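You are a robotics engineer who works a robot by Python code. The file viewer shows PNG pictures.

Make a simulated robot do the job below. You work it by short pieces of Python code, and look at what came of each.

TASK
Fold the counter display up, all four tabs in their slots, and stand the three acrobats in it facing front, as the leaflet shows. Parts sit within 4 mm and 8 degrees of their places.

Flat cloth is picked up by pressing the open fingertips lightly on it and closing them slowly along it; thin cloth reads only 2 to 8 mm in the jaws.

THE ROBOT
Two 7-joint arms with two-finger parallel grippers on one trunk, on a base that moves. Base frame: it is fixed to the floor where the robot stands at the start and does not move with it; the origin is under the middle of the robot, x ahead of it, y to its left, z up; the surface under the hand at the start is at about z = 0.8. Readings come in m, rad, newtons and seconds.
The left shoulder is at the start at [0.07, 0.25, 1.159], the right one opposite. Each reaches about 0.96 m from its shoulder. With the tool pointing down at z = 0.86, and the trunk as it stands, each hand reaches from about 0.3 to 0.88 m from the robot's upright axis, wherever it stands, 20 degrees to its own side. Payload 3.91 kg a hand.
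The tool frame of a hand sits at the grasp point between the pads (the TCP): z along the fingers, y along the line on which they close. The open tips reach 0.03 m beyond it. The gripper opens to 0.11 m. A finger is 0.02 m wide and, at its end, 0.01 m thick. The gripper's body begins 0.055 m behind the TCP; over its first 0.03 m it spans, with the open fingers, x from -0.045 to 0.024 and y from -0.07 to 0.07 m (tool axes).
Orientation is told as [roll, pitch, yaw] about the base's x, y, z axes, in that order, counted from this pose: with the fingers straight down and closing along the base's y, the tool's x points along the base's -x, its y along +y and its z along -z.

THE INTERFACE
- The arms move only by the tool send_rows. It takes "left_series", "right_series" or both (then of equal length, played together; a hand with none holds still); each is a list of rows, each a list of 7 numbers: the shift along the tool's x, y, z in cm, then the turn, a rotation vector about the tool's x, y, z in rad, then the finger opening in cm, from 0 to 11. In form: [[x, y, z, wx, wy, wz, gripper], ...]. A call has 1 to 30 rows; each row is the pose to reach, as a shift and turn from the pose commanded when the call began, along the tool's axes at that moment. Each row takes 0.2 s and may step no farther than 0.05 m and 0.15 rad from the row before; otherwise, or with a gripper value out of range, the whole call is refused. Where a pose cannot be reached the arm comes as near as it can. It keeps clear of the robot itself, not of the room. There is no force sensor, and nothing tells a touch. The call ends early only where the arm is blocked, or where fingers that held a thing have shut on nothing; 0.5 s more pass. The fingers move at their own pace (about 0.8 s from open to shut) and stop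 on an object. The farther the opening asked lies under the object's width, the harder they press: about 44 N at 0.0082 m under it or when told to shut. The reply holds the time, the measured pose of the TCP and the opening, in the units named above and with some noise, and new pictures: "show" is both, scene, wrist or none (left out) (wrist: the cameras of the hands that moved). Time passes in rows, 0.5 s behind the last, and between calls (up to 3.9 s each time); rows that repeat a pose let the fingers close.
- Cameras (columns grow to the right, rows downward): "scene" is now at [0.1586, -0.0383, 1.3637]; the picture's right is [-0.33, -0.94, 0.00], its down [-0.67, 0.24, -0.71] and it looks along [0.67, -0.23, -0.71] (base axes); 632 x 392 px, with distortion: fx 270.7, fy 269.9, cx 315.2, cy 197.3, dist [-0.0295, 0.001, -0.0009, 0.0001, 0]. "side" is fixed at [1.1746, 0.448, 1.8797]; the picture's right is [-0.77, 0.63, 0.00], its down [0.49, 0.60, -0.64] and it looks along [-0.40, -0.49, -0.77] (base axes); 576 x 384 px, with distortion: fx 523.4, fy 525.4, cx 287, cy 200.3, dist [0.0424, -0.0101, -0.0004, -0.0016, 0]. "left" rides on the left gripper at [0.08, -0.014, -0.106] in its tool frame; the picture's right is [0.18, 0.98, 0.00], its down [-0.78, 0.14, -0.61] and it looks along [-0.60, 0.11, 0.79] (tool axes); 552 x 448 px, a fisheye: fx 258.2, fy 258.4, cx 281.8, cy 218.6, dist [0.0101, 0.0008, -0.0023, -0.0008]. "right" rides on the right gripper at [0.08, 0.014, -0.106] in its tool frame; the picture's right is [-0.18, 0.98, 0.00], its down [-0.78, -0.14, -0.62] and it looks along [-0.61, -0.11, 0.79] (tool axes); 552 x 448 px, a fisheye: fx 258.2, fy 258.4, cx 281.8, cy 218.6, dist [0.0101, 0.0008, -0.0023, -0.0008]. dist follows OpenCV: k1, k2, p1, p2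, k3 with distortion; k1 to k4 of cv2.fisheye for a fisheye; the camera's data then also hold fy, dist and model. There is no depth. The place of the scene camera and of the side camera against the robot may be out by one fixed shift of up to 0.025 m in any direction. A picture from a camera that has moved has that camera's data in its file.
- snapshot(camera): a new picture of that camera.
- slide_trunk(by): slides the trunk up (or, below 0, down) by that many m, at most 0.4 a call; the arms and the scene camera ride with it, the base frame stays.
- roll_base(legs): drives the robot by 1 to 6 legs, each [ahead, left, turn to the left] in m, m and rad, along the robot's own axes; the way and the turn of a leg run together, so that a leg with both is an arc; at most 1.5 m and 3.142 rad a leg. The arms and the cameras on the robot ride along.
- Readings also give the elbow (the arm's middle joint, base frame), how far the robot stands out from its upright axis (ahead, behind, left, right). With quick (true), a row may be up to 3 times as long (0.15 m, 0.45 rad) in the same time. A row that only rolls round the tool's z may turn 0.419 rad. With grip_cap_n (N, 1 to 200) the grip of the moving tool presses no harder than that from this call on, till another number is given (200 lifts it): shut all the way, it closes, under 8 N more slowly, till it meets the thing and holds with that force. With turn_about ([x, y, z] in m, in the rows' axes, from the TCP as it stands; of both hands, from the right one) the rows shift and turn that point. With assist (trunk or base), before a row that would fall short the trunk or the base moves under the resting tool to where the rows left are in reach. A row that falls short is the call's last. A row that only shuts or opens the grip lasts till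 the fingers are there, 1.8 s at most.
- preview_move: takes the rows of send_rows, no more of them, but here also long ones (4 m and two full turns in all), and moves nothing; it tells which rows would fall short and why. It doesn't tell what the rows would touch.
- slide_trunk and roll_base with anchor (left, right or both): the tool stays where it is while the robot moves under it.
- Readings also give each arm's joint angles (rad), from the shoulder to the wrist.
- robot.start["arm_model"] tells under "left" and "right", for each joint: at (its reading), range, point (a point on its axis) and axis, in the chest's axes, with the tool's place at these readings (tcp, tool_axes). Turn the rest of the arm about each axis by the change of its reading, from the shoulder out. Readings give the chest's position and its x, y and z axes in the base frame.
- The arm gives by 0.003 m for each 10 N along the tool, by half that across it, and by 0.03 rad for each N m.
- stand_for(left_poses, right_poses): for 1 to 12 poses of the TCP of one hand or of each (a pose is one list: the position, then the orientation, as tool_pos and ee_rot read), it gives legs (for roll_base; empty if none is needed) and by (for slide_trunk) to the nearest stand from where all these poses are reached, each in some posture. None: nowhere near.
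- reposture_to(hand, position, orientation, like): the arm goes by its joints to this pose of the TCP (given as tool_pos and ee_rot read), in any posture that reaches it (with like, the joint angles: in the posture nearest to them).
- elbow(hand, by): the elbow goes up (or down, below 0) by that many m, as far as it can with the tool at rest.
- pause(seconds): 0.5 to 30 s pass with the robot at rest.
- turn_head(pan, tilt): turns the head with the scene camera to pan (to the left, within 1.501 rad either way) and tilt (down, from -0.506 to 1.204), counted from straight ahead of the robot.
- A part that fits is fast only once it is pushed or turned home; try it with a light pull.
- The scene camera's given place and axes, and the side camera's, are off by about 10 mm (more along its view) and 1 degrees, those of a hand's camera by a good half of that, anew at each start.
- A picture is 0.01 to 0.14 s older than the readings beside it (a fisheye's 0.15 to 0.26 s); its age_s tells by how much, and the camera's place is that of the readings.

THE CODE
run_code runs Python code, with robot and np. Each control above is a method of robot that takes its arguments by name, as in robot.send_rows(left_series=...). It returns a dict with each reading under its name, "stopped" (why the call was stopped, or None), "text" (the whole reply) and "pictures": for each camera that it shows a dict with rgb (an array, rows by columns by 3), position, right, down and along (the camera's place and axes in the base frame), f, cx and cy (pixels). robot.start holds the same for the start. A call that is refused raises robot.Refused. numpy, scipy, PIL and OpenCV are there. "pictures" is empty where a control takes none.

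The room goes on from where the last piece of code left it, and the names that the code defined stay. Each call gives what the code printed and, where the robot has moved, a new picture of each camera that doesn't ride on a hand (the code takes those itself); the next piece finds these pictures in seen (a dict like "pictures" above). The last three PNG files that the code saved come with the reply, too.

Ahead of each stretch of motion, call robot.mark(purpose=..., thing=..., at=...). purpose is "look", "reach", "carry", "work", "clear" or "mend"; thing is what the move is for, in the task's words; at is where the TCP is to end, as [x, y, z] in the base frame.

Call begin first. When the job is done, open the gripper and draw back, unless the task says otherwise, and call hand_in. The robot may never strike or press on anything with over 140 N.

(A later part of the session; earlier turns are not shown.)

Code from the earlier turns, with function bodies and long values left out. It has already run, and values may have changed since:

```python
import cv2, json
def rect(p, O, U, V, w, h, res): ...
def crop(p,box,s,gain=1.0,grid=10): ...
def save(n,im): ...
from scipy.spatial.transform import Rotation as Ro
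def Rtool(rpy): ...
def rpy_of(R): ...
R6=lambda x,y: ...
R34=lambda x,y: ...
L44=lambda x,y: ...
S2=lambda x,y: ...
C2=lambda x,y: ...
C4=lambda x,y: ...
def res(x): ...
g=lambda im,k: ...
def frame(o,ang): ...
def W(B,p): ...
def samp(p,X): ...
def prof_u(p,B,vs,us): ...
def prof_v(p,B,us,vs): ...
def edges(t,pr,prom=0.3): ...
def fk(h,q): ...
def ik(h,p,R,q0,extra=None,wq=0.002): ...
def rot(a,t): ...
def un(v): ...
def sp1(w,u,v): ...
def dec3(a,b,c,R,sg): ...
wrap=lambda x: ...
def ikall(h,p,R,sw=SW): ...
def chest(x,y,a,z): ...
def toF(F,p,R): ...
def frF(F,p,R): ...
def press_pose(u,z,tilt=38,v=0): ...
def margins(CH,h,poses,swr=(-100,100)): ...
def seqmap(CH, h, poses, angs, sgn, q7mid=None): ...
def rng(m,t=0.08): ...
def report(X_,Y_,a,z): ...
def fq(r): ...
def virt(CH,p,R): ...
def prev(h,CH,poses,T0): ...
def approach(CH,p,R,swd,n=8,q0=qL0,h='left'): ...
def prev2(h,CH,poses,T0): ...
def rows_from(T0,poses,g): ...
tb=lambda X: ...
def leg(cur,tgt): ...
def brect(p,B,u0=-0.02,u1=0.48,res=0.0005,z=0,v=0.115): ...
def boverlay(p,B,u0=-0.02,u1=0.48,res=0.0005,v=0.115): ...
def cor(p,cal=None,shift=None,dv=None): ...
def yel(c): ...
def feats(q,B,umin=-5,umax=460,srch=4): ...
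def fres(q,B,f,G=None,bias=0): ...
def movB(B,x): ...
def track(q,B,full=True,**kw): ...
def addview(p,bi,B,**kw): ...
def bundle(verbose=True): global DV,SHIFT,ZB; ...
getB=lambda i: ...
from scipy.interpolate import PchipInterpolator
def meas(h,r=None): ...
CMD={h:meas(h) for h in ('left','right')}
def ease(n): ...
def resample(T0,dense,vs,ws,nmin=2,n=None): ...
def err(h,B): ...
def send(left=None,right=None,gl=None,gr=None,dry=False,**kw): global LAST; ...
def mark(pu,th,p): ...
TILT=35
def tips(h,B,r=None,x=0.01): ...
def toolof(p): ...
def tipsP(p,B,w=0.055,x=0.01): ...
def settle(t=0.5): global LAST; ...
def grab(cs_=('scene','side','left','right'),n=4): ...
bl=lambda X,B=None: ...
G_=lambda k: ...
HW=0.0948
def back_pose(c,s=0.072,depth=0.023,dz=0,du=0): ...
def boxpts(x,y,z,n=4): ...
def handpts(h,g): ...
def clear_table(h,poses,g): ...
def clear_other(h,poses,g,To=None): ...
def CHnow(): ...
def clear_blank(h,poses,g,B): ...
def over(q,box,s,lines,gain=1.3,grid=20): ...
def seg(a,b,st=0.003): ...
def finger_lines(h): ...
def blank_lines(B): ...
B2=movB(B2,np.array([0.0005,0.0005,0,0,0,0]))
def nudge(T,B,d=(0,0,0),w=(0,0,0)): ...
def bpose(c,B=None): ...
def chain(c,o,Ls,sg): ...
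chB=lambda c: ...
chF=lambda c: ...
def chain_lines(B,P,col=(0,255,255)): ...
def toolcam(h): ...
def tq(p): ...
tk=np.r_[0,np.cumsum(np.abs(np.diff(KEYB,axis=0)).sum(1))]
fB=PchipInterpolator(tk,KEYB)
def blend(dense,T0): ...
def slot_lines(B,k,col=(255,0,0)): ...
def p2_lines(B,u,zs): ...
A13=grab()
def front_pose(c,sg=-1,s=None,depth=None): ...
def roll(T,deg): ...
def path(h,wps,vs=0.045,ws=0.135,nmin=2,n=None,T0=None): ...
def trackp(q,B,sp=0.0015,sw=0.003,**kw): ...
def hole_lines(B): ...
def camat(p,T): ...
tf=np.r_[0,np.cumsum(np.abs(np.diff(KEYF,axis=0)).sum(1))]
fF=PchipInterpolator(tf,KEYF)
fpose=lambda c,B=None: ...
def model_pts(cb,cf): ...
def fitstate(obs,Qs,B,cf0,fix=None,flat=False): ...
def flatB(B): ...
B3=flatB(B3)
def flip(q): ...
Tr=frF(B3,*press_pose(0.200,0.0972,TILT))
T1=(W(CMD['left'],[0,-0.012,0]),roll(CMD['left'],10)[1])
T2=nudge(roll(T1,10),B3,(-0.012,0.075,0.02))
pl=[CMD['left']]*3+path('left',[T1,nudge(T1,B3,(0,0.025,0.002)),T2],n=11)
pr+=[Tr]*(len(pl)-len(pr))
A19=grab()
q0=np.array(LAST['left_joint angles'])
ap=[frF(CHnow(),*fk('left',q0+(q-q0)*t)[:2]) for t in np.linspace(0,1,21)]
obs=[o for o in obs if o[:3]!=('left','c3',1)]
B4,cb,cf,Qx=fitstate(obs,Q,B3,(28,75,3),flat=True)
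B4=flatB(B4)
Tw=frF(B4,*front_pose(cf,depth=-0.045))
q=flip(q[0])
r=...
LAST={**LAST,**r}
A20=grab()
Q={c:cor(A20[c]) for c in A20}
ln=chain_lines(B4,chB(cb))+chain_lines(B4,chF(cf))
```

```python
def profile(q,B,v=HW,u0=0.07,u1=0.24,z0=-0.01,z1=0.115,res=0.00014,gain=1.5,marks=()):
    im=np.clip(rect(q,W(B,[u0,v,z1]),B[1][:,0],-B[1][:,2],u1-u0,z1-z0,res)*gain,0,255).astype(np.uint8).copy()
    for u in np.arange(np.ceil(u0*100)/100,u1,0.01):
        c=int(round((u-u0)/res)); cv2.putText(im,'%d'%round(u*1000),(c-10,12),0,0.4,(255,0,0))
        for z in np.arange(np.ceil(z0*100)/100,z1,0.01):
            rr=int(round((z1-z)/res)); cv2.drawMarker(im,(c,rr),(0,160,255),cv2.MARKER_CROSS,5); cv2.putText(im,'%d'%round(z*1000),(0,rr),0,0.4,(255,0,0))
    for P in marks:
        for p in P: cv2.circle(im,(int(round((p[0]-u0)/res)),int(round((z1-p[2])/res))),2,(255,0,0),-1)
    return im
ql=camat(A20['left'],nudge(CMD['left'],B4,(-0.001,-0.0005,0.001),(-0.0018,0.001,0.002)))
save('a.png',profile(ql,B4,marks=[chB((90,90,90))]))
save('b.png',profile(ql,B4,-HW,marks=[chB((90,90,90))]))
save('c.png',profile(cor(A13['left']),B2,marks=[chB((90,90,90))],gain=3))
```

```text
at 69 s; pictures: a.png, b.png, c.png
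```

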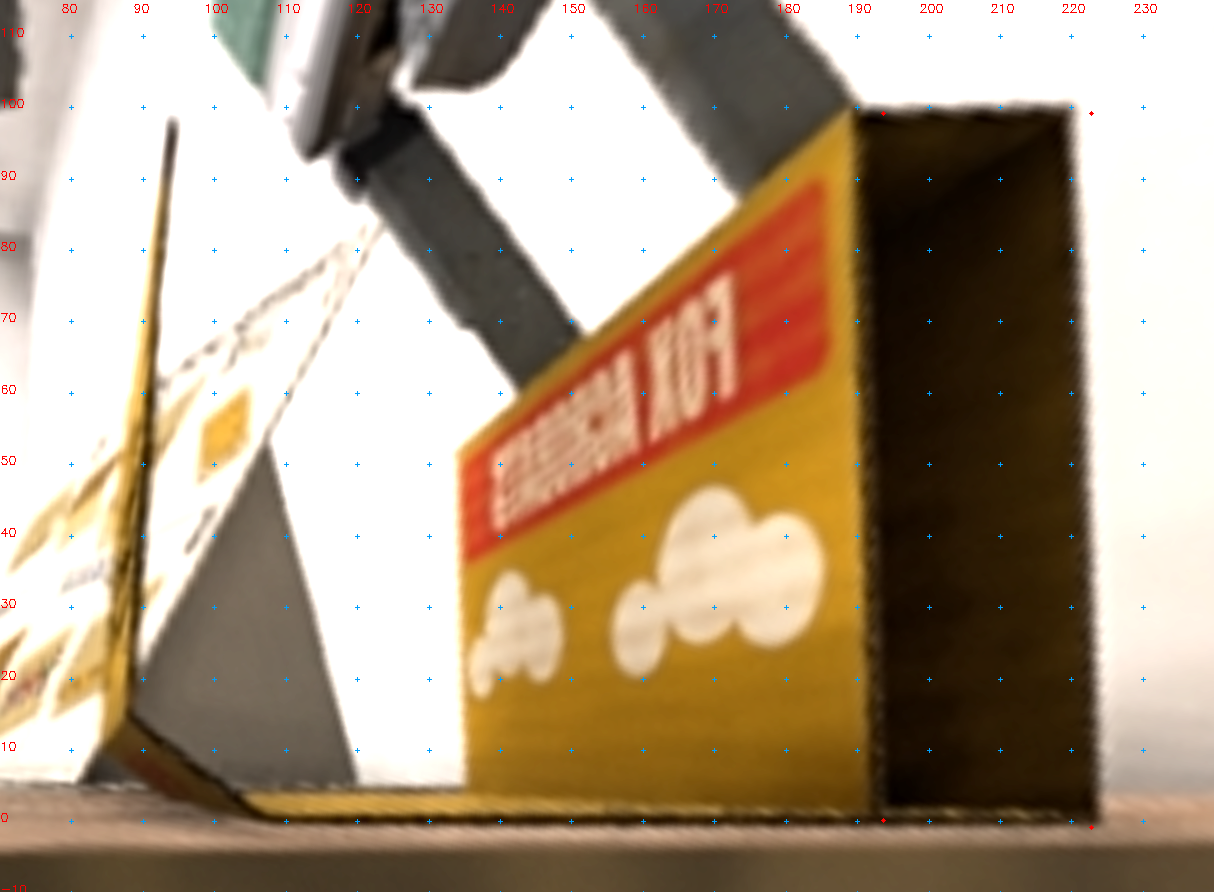

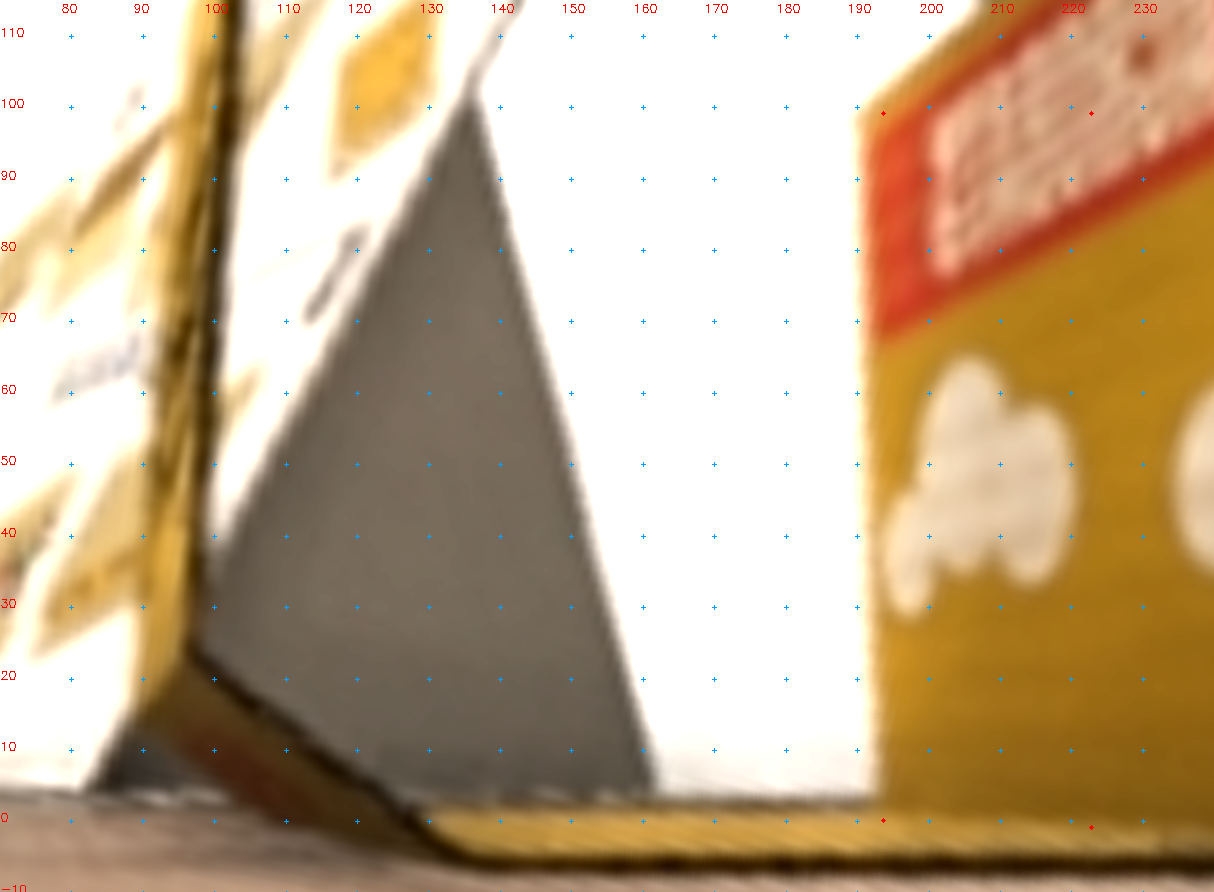

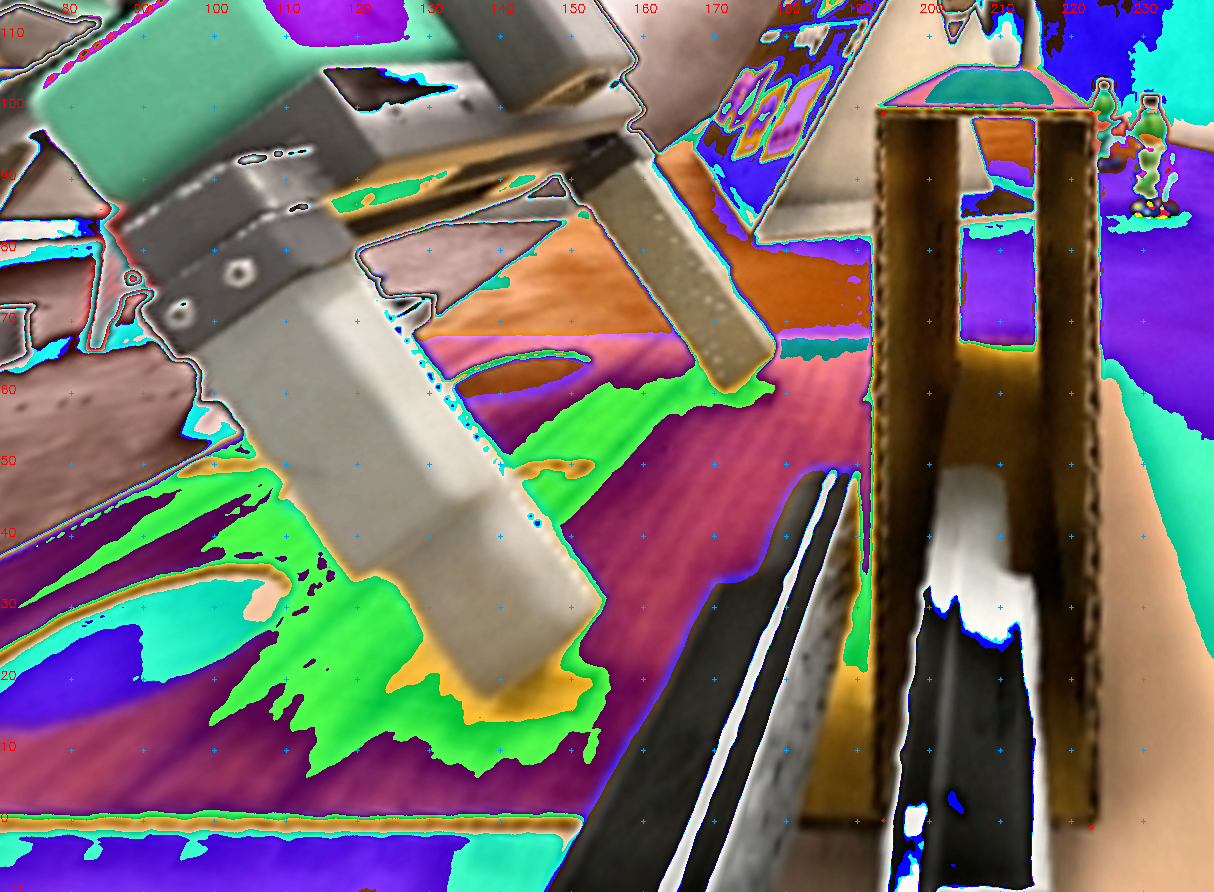

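```python
CMD['left']=nudge(CMD['left'],B4,(-0.001,-0.0005,0.0),(-0.0018,0.001,0.001))
DF=0.019; CF0=np.array([38.6,55.5,0])
Tg=nudge(fpose(CF0,B4),B4,(-0.0002,0,0.0002))
pl=path('left',[nudge(Tg,B4,(0,0.028,0)),Tg],vs=0.015)
r=send(left=pl,gl=np.interp(np.arange(len(pl)),[0,2],[3,1.6])); settle()
A21=grab(); Q={c:cor(A21[c]) for c in A21}
def fingerbox(T,B,w): return [np.array([bl(W(T,[x,y,0.011]),B)/1000 for x in (-.01,.01) for y in (-w,w)])]
save('a.png',profile(camat(A21['left'],CMD['left']),B4,u0=0.06,u1=0.23,marks=[chB((92,88,92)),chF(CF0)]+fingerbox(CMD['left'],B4,0.008)))
save('b.png',over(Q['right'],(380,0,552,120),6,finger_lines('left')))
```

```text
left 6 rows; err [ 1.9  0.4 -0.6] [ 0.0025  0.0032 -0.0033] open 0.0187 q [0.436, 0.59, -0.894, 1.922, 1.74, -0.271, -0.942] elbow [-0.1   0.5   0.06]
t 71.1 stopped None chest z 1.1588 {"left joints allow a turn about the tool's z of": [2.094, -4.887]}
 settled left [1.2 0.3 0.8] [ 0.0019  0.0022 -0.0022] 0.0157
 settled right [-0.2 -1.2  4.5] [ 0.0002 -0.0051 -0.0018] 0.1099
left defl [ 1.721   1.6207 -0.5325  0.0017  0.0003 -0.0012]
right defl [-1.2849 -1.3066  2.2094  0.0005 -0.0016  0.0013]
at 72 s; pictures: scene, side, a.png, b.png
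```

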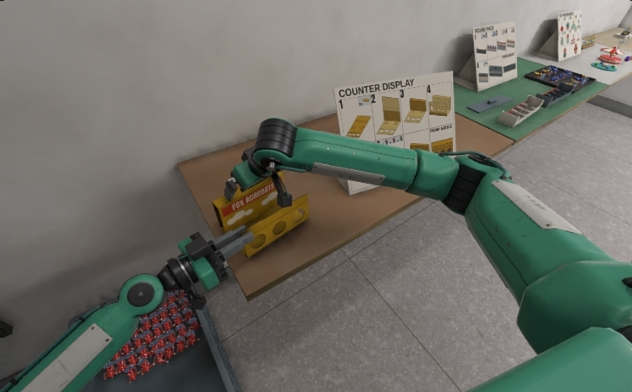

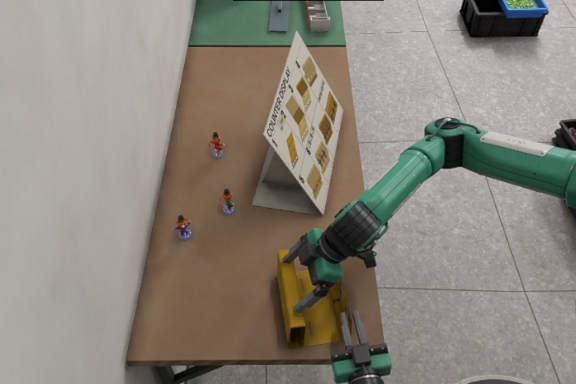

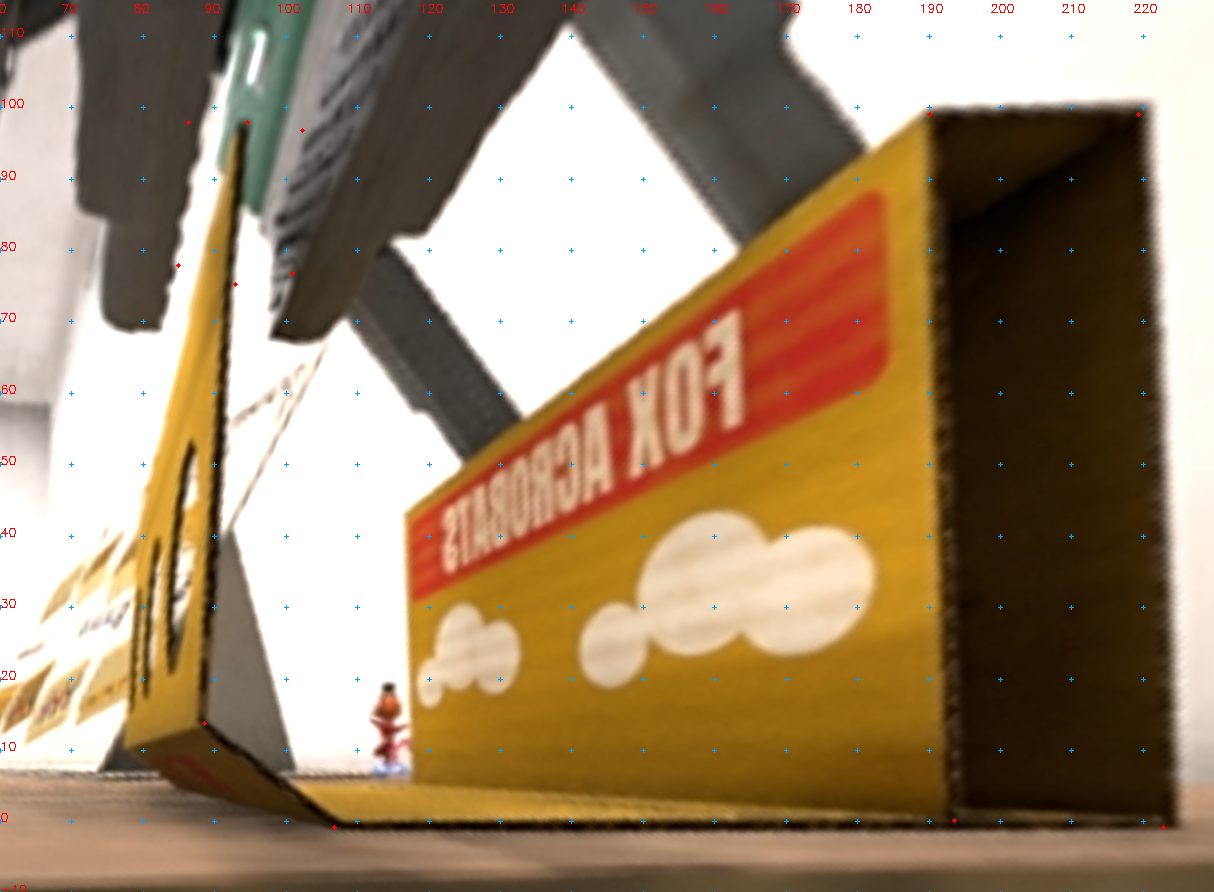

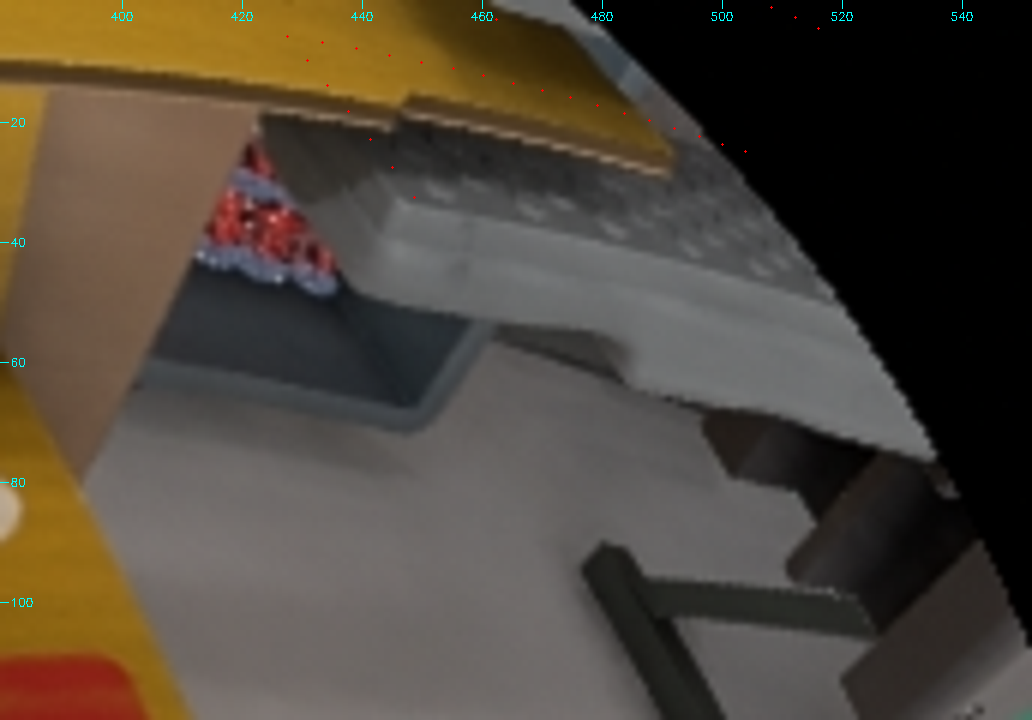

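```python
def jac(h,q):
    p,R,_=fk(h,q); J=np.zeros((6,7))
    for i in range(7):
        d=q.copy(); d[i]+=1e-5; p2,R2,_=fk(h,d); J[:,i]=np.r_[p2-p,Ro.from_matrix(R2@R.T).as_rotvec()]/1e-5
    return p,R,J
def simarm(h,q,poses,w=np.ones(7)):
    q=np.array(q,float); o=[]
    for T in poses:
        pt,Rt=toF(CHnow(),*T)
        for it in range(3):
            p,R,J=jac(h,q); q=q+w*(np.linalg.pinv(J*w)@np.r_[pt-p,Ro.from_matrix(Rt@R.T).as_rotvec()])
        o.append(q.copy())
    return np.array(o)
old=[fpose(fF(t),B2) for t in np.linspace(0,tf[3],40)]
print(simarm('left',[0.115,0.449,-0.904,1.943,-1.857,0.136,0.656],old)[::5].round(2))
print(simarm('left',[0.52,0.588,-0.892,2.073,-2.346,0.298,2.257],[bpose(fB(t)) for t in np.linspace(tk[1],tk[-1],40)])[-1].round(2),'actual 0.79 0.68 -1.36 1.67 -2.48 -0.24 0.27')
KEYF2=np.array([(38.6,55.5,0),(92,56,12),(94,62,50),(91,70,82),(90,80,88)],float)
tf2=np.r_[0,np.cumsum(np.abs(np.diff(KEYF2,axis=0)).sum(1))]; fF2=PchipInterpolator(tf2,KEYF2)
new=[fpose(fF2(t),B4) for t in np.linspace(0,tf2[-1],40)]+[fpose((90,90,90),B4)]
print(simarm('left',LAST['left_joint angles'],new)[::4].round(2))
print([(chF(fF2(t))[3][[0,2]]*1000).round().tolist() for t in np.linspace(0,tf2[-1],12)])
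print(clear_table('left',new,0.2)); print([bl(W(T,handpts('left',0.2)[:128]))[:,0].max().round() for T in new[::3]])
```

```text
[[ 0.16  0.46 -0.96  1.92 -1.8   0.09  0.63]
 [ 0.02  0.34 -0.74  1.98 -1.9   0.32  0.97]
 [-0.03  0.25 -0.61  2.02 -1.96  0.48  1.33]
 [-0.04  0.17 -0.51  2.04 -1.98  0.6   1.66]
 [-0.02  0.11 -0.42  2.03 -1.98  0.72  1.98]
 [ 0.02  0.05 -0.33  2.   -1.95  0.81  2.3 ]
 [ 0.05  0.01 -0.25  1.94 -1.91  0.89  2.59]
 [ 0.09 -0.03 -0.17  1.85 -1.87  0.95  2.91]]
[ 0.62  0.62 -1.11  1.66 -3.33 -0.2   1.  ] actual 0.79 0.68 -1.36 1.67 -2.48 -0.24 0.27
[[ 0.43  0.58 -0.89  1.91  1.74 -0.27 -0.95]
 [ 0.47  0.57 -0.87  1.83  1.92 -0.32 -0.72]
 [ 0.49  0.56 -0.86  1.75  2.07 -0.36 -0.51]
 [ 0.51  0.56 -0.87  1.69  2.18 -0.39 -0.34]
 [ 0.52  0.56 -0.89  1.67  2.24 -0.39 -0.23]
 [ 0.54  0.57 -0.93  1.65  2.35 -0.38 -0.03]
 [ 0.57  0.59 -0.98  1.63  2.48 -0.36  0.22]
 [ 0.6   0.6  -1.03  1.62  2.59 -0.35  0.41]
 [ 0.62  0.61 -1.08  1.62  2.7  -0.33  0.59]
 [ 0.64  0.61 -1.11  1.61  2.8  -0.33  0.74]
 [ 0.65  0.61 -1.17  1.57  2.97 -0.35  0.99]]
[[95.0, 98.0], [127.0, 96.0], [154.0, 86.0], [172.0, 73.0], [181.0, 64.0], [183.0, 58.0], [186.0, 49.0], [185.0, 39.0], [183.0, 32.0], [179.0, 27.0], [175.0, 22.0], [172.0, 11.0]]
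[61. 60. 58. 54. 50. 46. 43. 41. 40. 39. 39. 39. 39. 38. 38. 38. 38. 37. 36. 36. 35. 32. 30. 27. 25. 23. 22. 20. 19. 19. 18. 17. 17. 16. 16. 15. 14. 12. 10.
  8.  0.]
[np.float64(105.0), np.float64(133.0), np.float64(155.0), np.float64(171.0), np.float64(181.0), np.float64(184.0), np.float64(185.0), np.float64(186.0), np.float64(189.0), np.float64(189.0), np.float64(188.0), np.float64(186.0), np.float64(185.0), np.float64(183.0)]
at 72 s; pictures: none, as the robot has not moved
```

```python
KEYF2=np.array([(38.6,55.5,0),(82,54,20),(95,53,68),(92,67,85),(90,79,88)],float)
tf2=np.r_[0,np.cumsum(np.abs(np.diff(KEYF2,axis=0)).sum(1))]; fF2=PchipInterpolator(tf2,KEYF2)
new=[fpose(fF2(t),B4) for t in np.linspace(0,tf2[-1],40)]+[fpose((90,90,90),B4)]
print([float(bl(W(T,handpts('left',0.2)[:128]))[:,0].max().round()) for T in new[::3]])
r=robot.elbow(hand='left',by=-0.07); LAST={**LAST,**r}; print(r['stopped'],r['left_joint angles'],tb(r['left_elbow']),{k:v for k,v in r.items() if k not in robot.start}); settle()
print(simarm('left',LAST['left_joint angles'],new)[::5].round(2))
A22=grab(('left',))
save('a.png',profile(camat(A22['left'],CMD['left']),B4,u0=0.06,u1=0.23,marks=[chB((92,88,92)),chF(CF0)]+fingerbox(CMD['left'],B4,0.008)))
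```

```text
[105.0, 126.0, 144.0, 158.0, 168.0, 174.0, 177.0, 180.0, 184.0, 185.0, 185.0, 185.0, 184.0, 183.0]
None [0.195, 0.333, -0.522, 1.922, 1.482, -0.628, -0.908] [-0.1848  0.4332 -0.0105] {}
 settled left [0.9 0.3 0.8] [ 0.0022  0.0022 -0.0043] 0.0157
 settled right [ 0.3 -1.4  2.3] [ 0.0002 -0.0051 -0.0018] 0.1099
[[ 0.19  0.32 -0.52  1.91  1.48 -0.63 -0.92]
 [ 0.23  0.31 -0.48  1.84  1.54 -0.68 -0.58]
 [ 0.26  0.3  -0.46  1.77  1.61 -0.71 -0.25]
 [ 0.28  0.29 -0.45  1.71  1.65 -0.72  0.03]
 [ 0.29  0.3  -0.46  1.67  1.7  -0.72  0.38]
 [ 0.29  0.31 -0.47  1.65  1.74 -0.71  0.77]
 [ 0.3   0.32 -0.49  1.64  1.77 -0.69  1.04]
 [ 0.3   0.33 -0.51  1.62  1.81 -0.67  1.34]
 [ 0.29  0.33 -0.55  1.57  1.9  -0.66  1.71]]
left defl [ 1.7695  1.6937 -0.595   0.0016  0.0004 -0.0036]
at 73 s; pictures: scene, side, a.png
```

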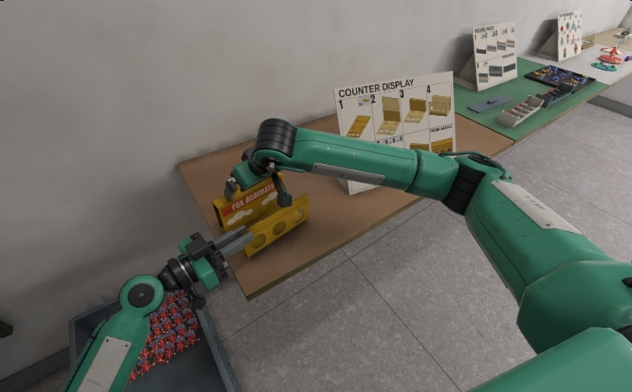

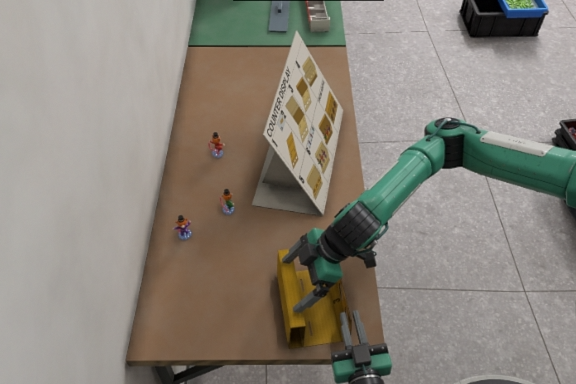

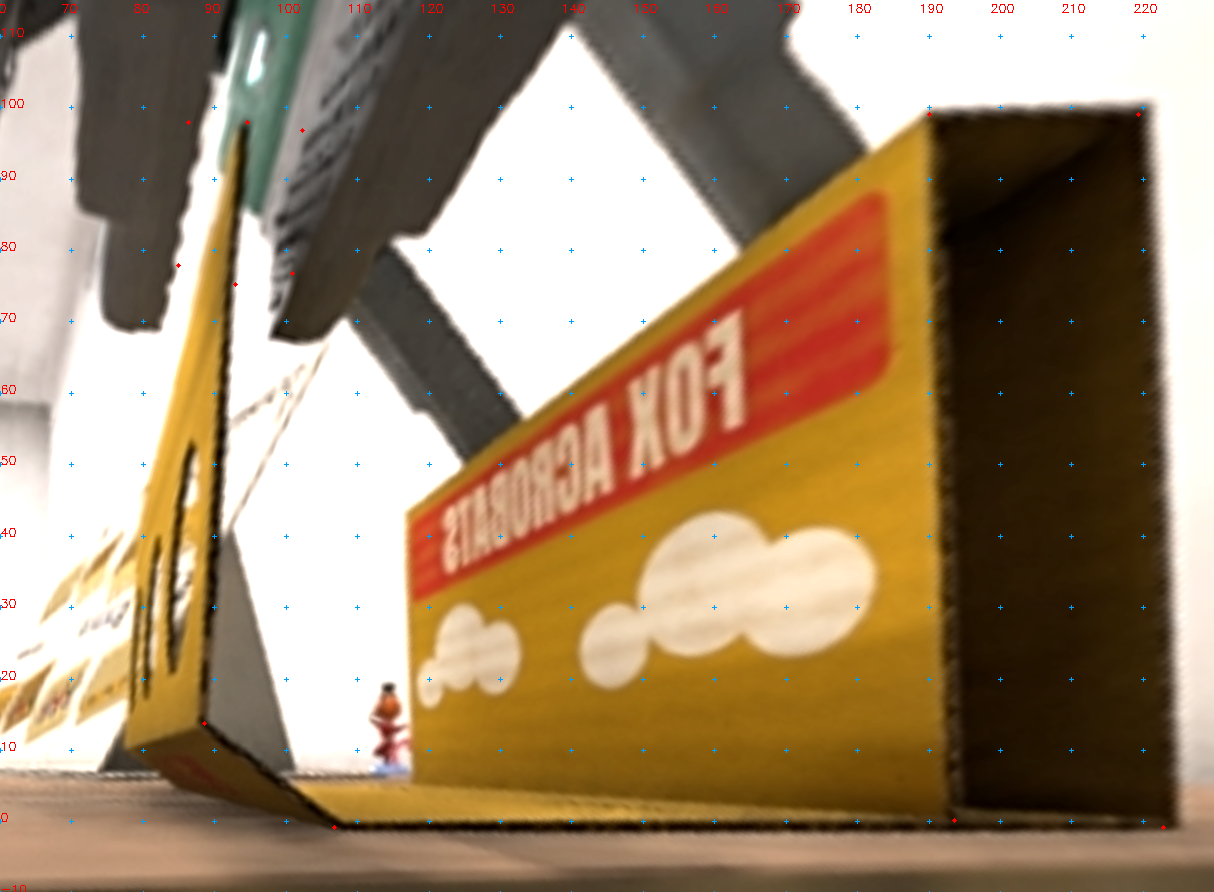

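```python
mark('work','counter display panel 3',fpose(KEYF2[1],B4)[0])
r=send(left=[CMD['left']],gl=[0],grip_cap_n=24)
assert 0.0003<r['left_opening']<0.004
pl=resample(CMD['left'],blend([fpose(fF2(t),B4) for t in np.linspace(0,tf2[1],100)],CMD['left']),0.012,0.11)
r=send(left=pl); settle()
A23=grab(); Q={c:cor(A23[c]) for c in A23}
save('a.png',profile(camat(A23['left'],CMD['left']),B4,u0=0.07,u1=0.24,marks=[chB((92,88,92)),chF(KEYF2[1])]))
ln=chain_lines(B4,chB(cb))+chain_lines(B4,chF(KEYF2[1]))
save('b.png',over(Q['right'],(60,0,480,280),3,ln))
```

```text
left 1 rows; err [1.2 0.1 0.7] [-0.0028  0.0002 -0.0001] open 0.0009 q [0.19, 0.325, -0.513, 1.918, 1.487, -0.634, -0.923] elbow [-0.19  0.43 -0.01]
t 74.2 stopped None chest z 1.1591 {"left joints allow a turn about the tool's z of": [2.094, -4.014]}
left 14 rows; err [-0.3 -0.4 -0.3] [ 0.0034 -0.0031 -0.0124] open 0.0009 q [0.276, 0.302, -0.452, 1.73, 1.658, -0.728, -0.016] elbow [-0.16  0.41 -0.01]
t 77.2 stopped None chest z 1.1591 {"left joints allow a turn about the tool's z of": [2.967, -3.665]}
 settled left [-0.3 -0.4 -0.3] [ 0.0034 -0.0031 -0.0124] 0.0009
 settled right [ 2.1 -0.8  4.6] [ 0.0062 -0.0119 -0.0027] 0.11
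left defl [ 0.8679 -0.5897 -0.741   0.0004  0.0017 -0.0028]
right defl [-0.1403  0.4301  1.5377  0.0025 -0.0012  0.0059]
at 78 s; pictures: scene, side, a.png, b.png
```

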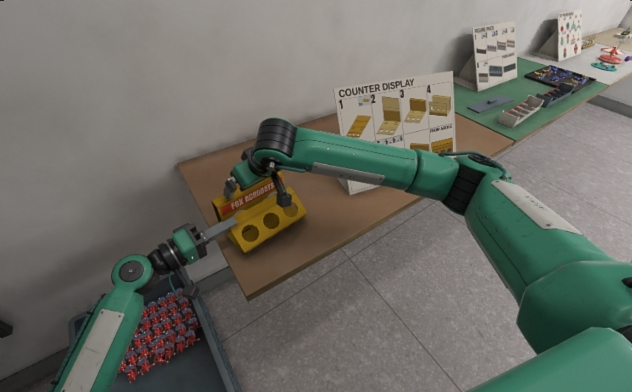

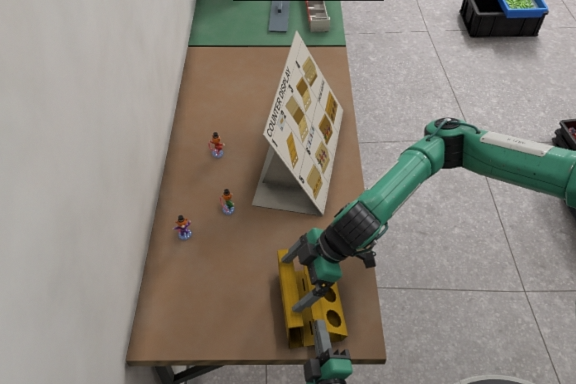

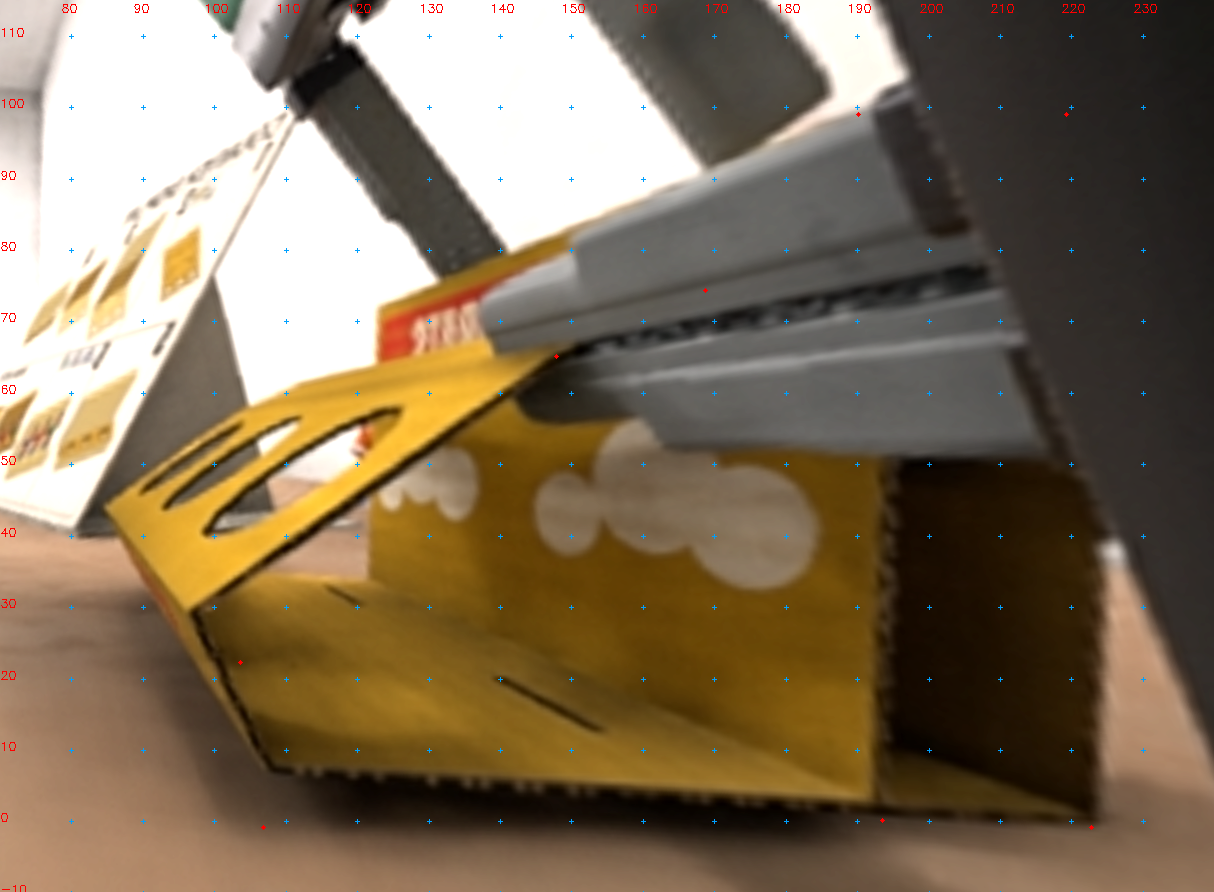

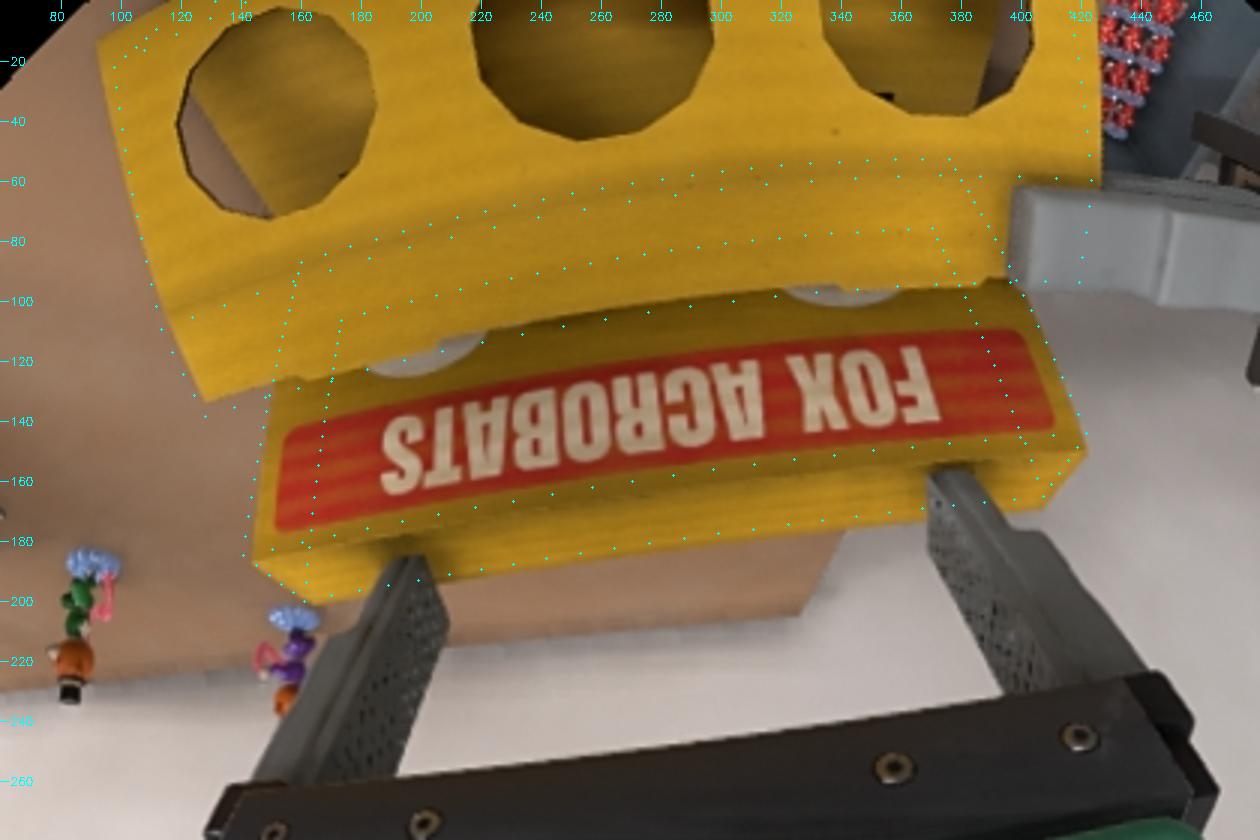

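```python
K3=np.array([(59,83,14),(59,99,52),(61,106,86)],float)
t3=np.r_[0,np.cumsum(np.abs(np.diff(K3,axis=0)).sum(1))]; f3=PchipInterpolator(t3,K3)
dense=[fpose(f3(t),B4) for t in np.linspace(0,t3[-1],100)]; print(bl(CMD['left'][0])-bl(dense[0][0]))
pl=resample(CMD['left'],blend(dense,CMD['left']),0.012,0.125)
print(clear_table('left',pl,0.2))
mark('work','counter display deck and panel 4',pl[-1][0])
r=send(left=pl); settle()
A24=grab(); Q={c:cor(A24[c]) for c in A24}
save('a.png',profile(camat(A24['left'],CMD['left']),B4,u0=0.07,u1=0.24,marks=[chB((92,88,92)),chF(K3[-1])]))
ln=chain_lines(B4,chB(cb))+chain_lines(B4,chF(K3[-1]))
save('b.png',over(Q['right'],(60,0,480,280),3,ln))
```

```text
[4.5693 0.     7.9753]
[37. 36. 35. 35. 34. 33. 29. 24. 20. 17. 15. 12. 10.  9.  8.  8.  7.  7.  7.]
left 19 rows; err [1.  0.1 1.6] [ 0.002  -0.0071 -0.0055] open 0.0009 q [0.278, 0.339, -0.531, 1.63, 1.834, -0.66, 1.475] elbow [-0.16  0.42 -0.  ]
t 81.7 stopped None chest z 1.1591 {"left joints allow a turn about the tool's z of": [4.538, -2.094]}
 settled left [1.1 0.2 1.6] [ 0.002  -0.0071 -0.0055] 0.0009
 settled right [ 1.1 -0.1  3.6] [ 0.0012 -0.0071 -0.0012] 0.11
left defl [-0.4041 -1.0679  2.168  -0.0025  0.0042  0.0015]
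right defl [-0.2499 -1.1112  1.2721  0.0005 -0.0016  0.0001]
at 82 s; pictures: scene, side, a.png, b.png
```

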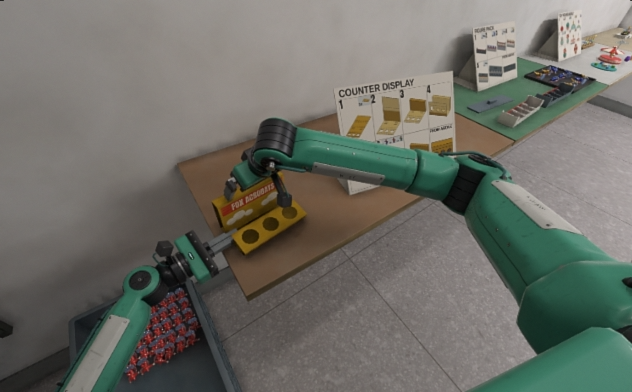

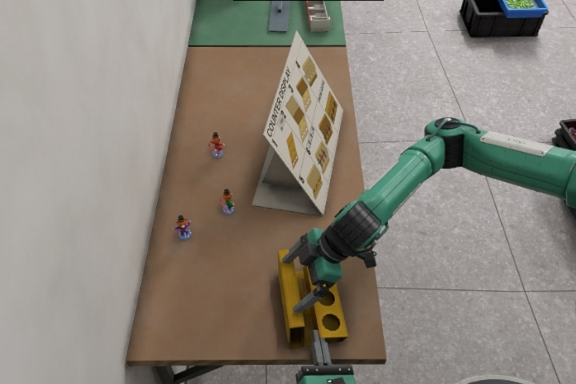

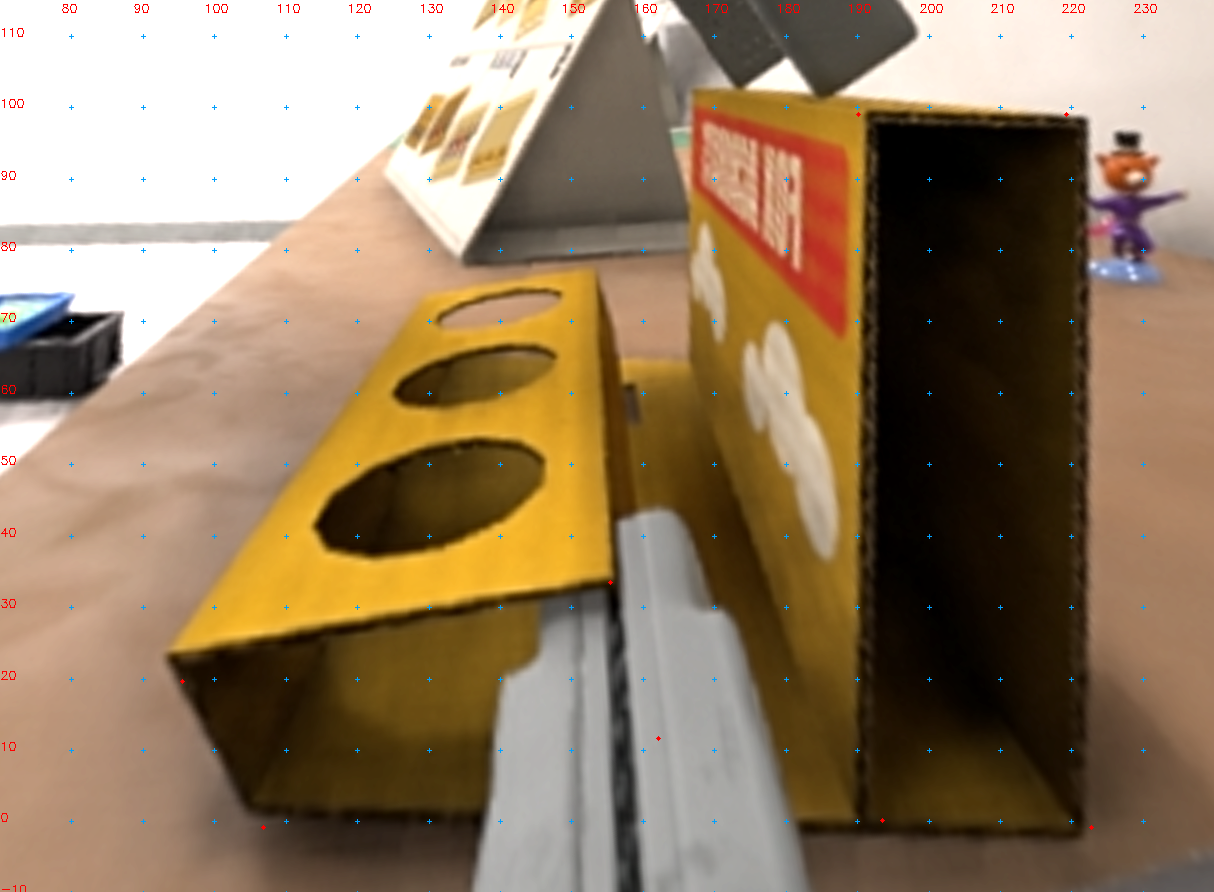

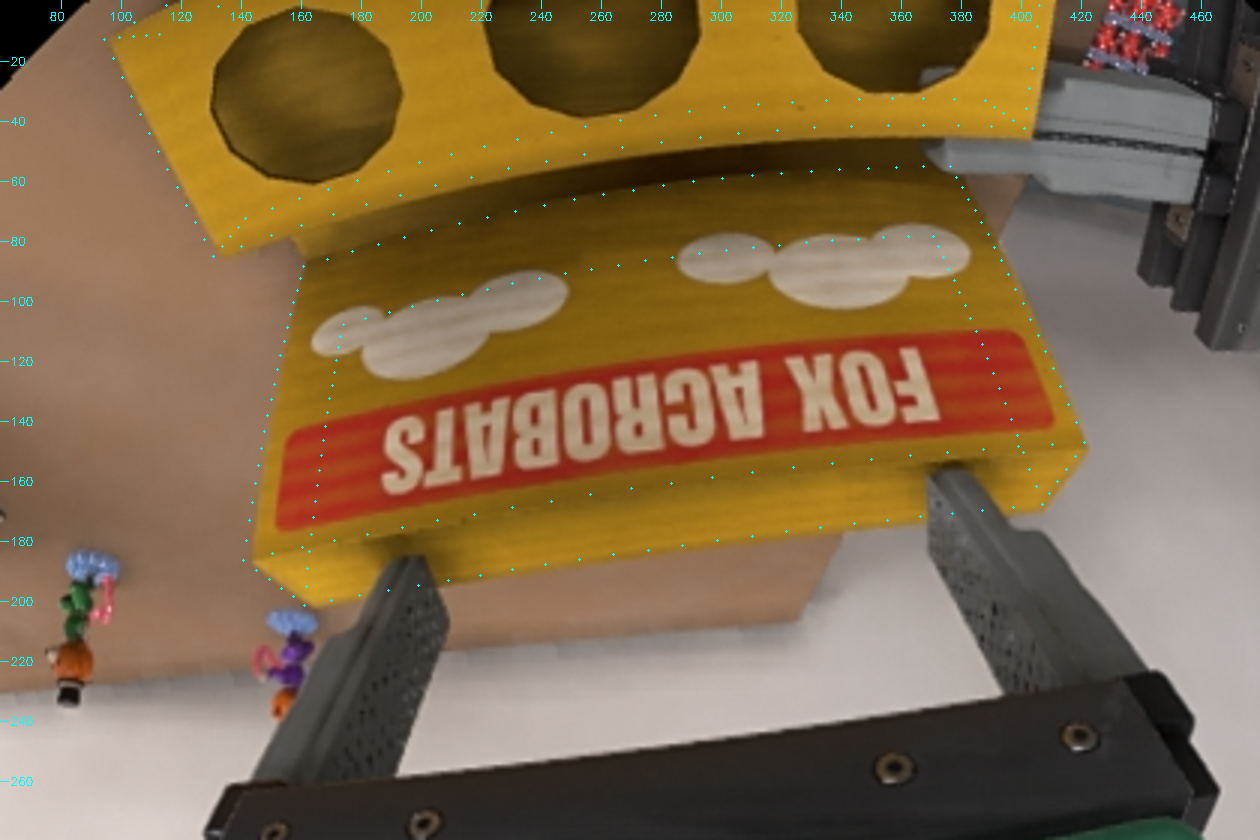

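```python
CMD['left']=nudge(CMD['left'],B4,(0.0014,0,0.0005),(0,-0.005,-0.003))
Tn=nudge(fpose((90,83,89),B4),B4,(0,0,0.0003))
pl=path('left',[nudge(fpose((76,95,87),B4),B4,(0,0,0.0005)),Tn],vs=0.002,ws=0.03)
mark('work','tabs of panel 4',fpose((90,90,90),B4)[0])
r=send(left=pl); settle()
A25=grab(); Q={c:cor(A25[c]) for c in A25}
save('a.png',profile(camat(A25['left'],CMD['left']),B4,u0=0.07,u1=0.24,marks=[chB((92,88,92)),chF((90,83,89))]))
ln=chain_lines(B4,chB(cb))+chain_lines(B4,chF((90,83,89)))
save('b.png',over(Q['right'],(60,0,480,280),3,ln))
```

```text
left 8 rows; err [-0.9  1.  -0.5] [ 0.0012  0.0018 -0.0097] open 0.001 q [0.293, 0.34, -0.538, 1.597, 1.871, -0.67, 1.607] elbow [-0.15  0.43  0.  ]
t 84.1 stopped None chest z 1.1591 {"left joints allow a turn about the tool's z of": [4.538, -1.92]}
 settled left [-0.9  0.9 -0.5] [ 0.0013  0.0028 -0.0097] 0.001
 settled right [ 1.3 -1.   3.1] [-0.0012 -0.0092 -0.0009] 0.11
left defl [ 0.3933  2.1615 -0.2558 -0.0018  0.0017 -0.0004]
right defl [-1.3081  0.2798  1.7423 -0.0006 -0.0028  0.0021]
at 85 s; pictures: scene, side, a.png, b.png
```

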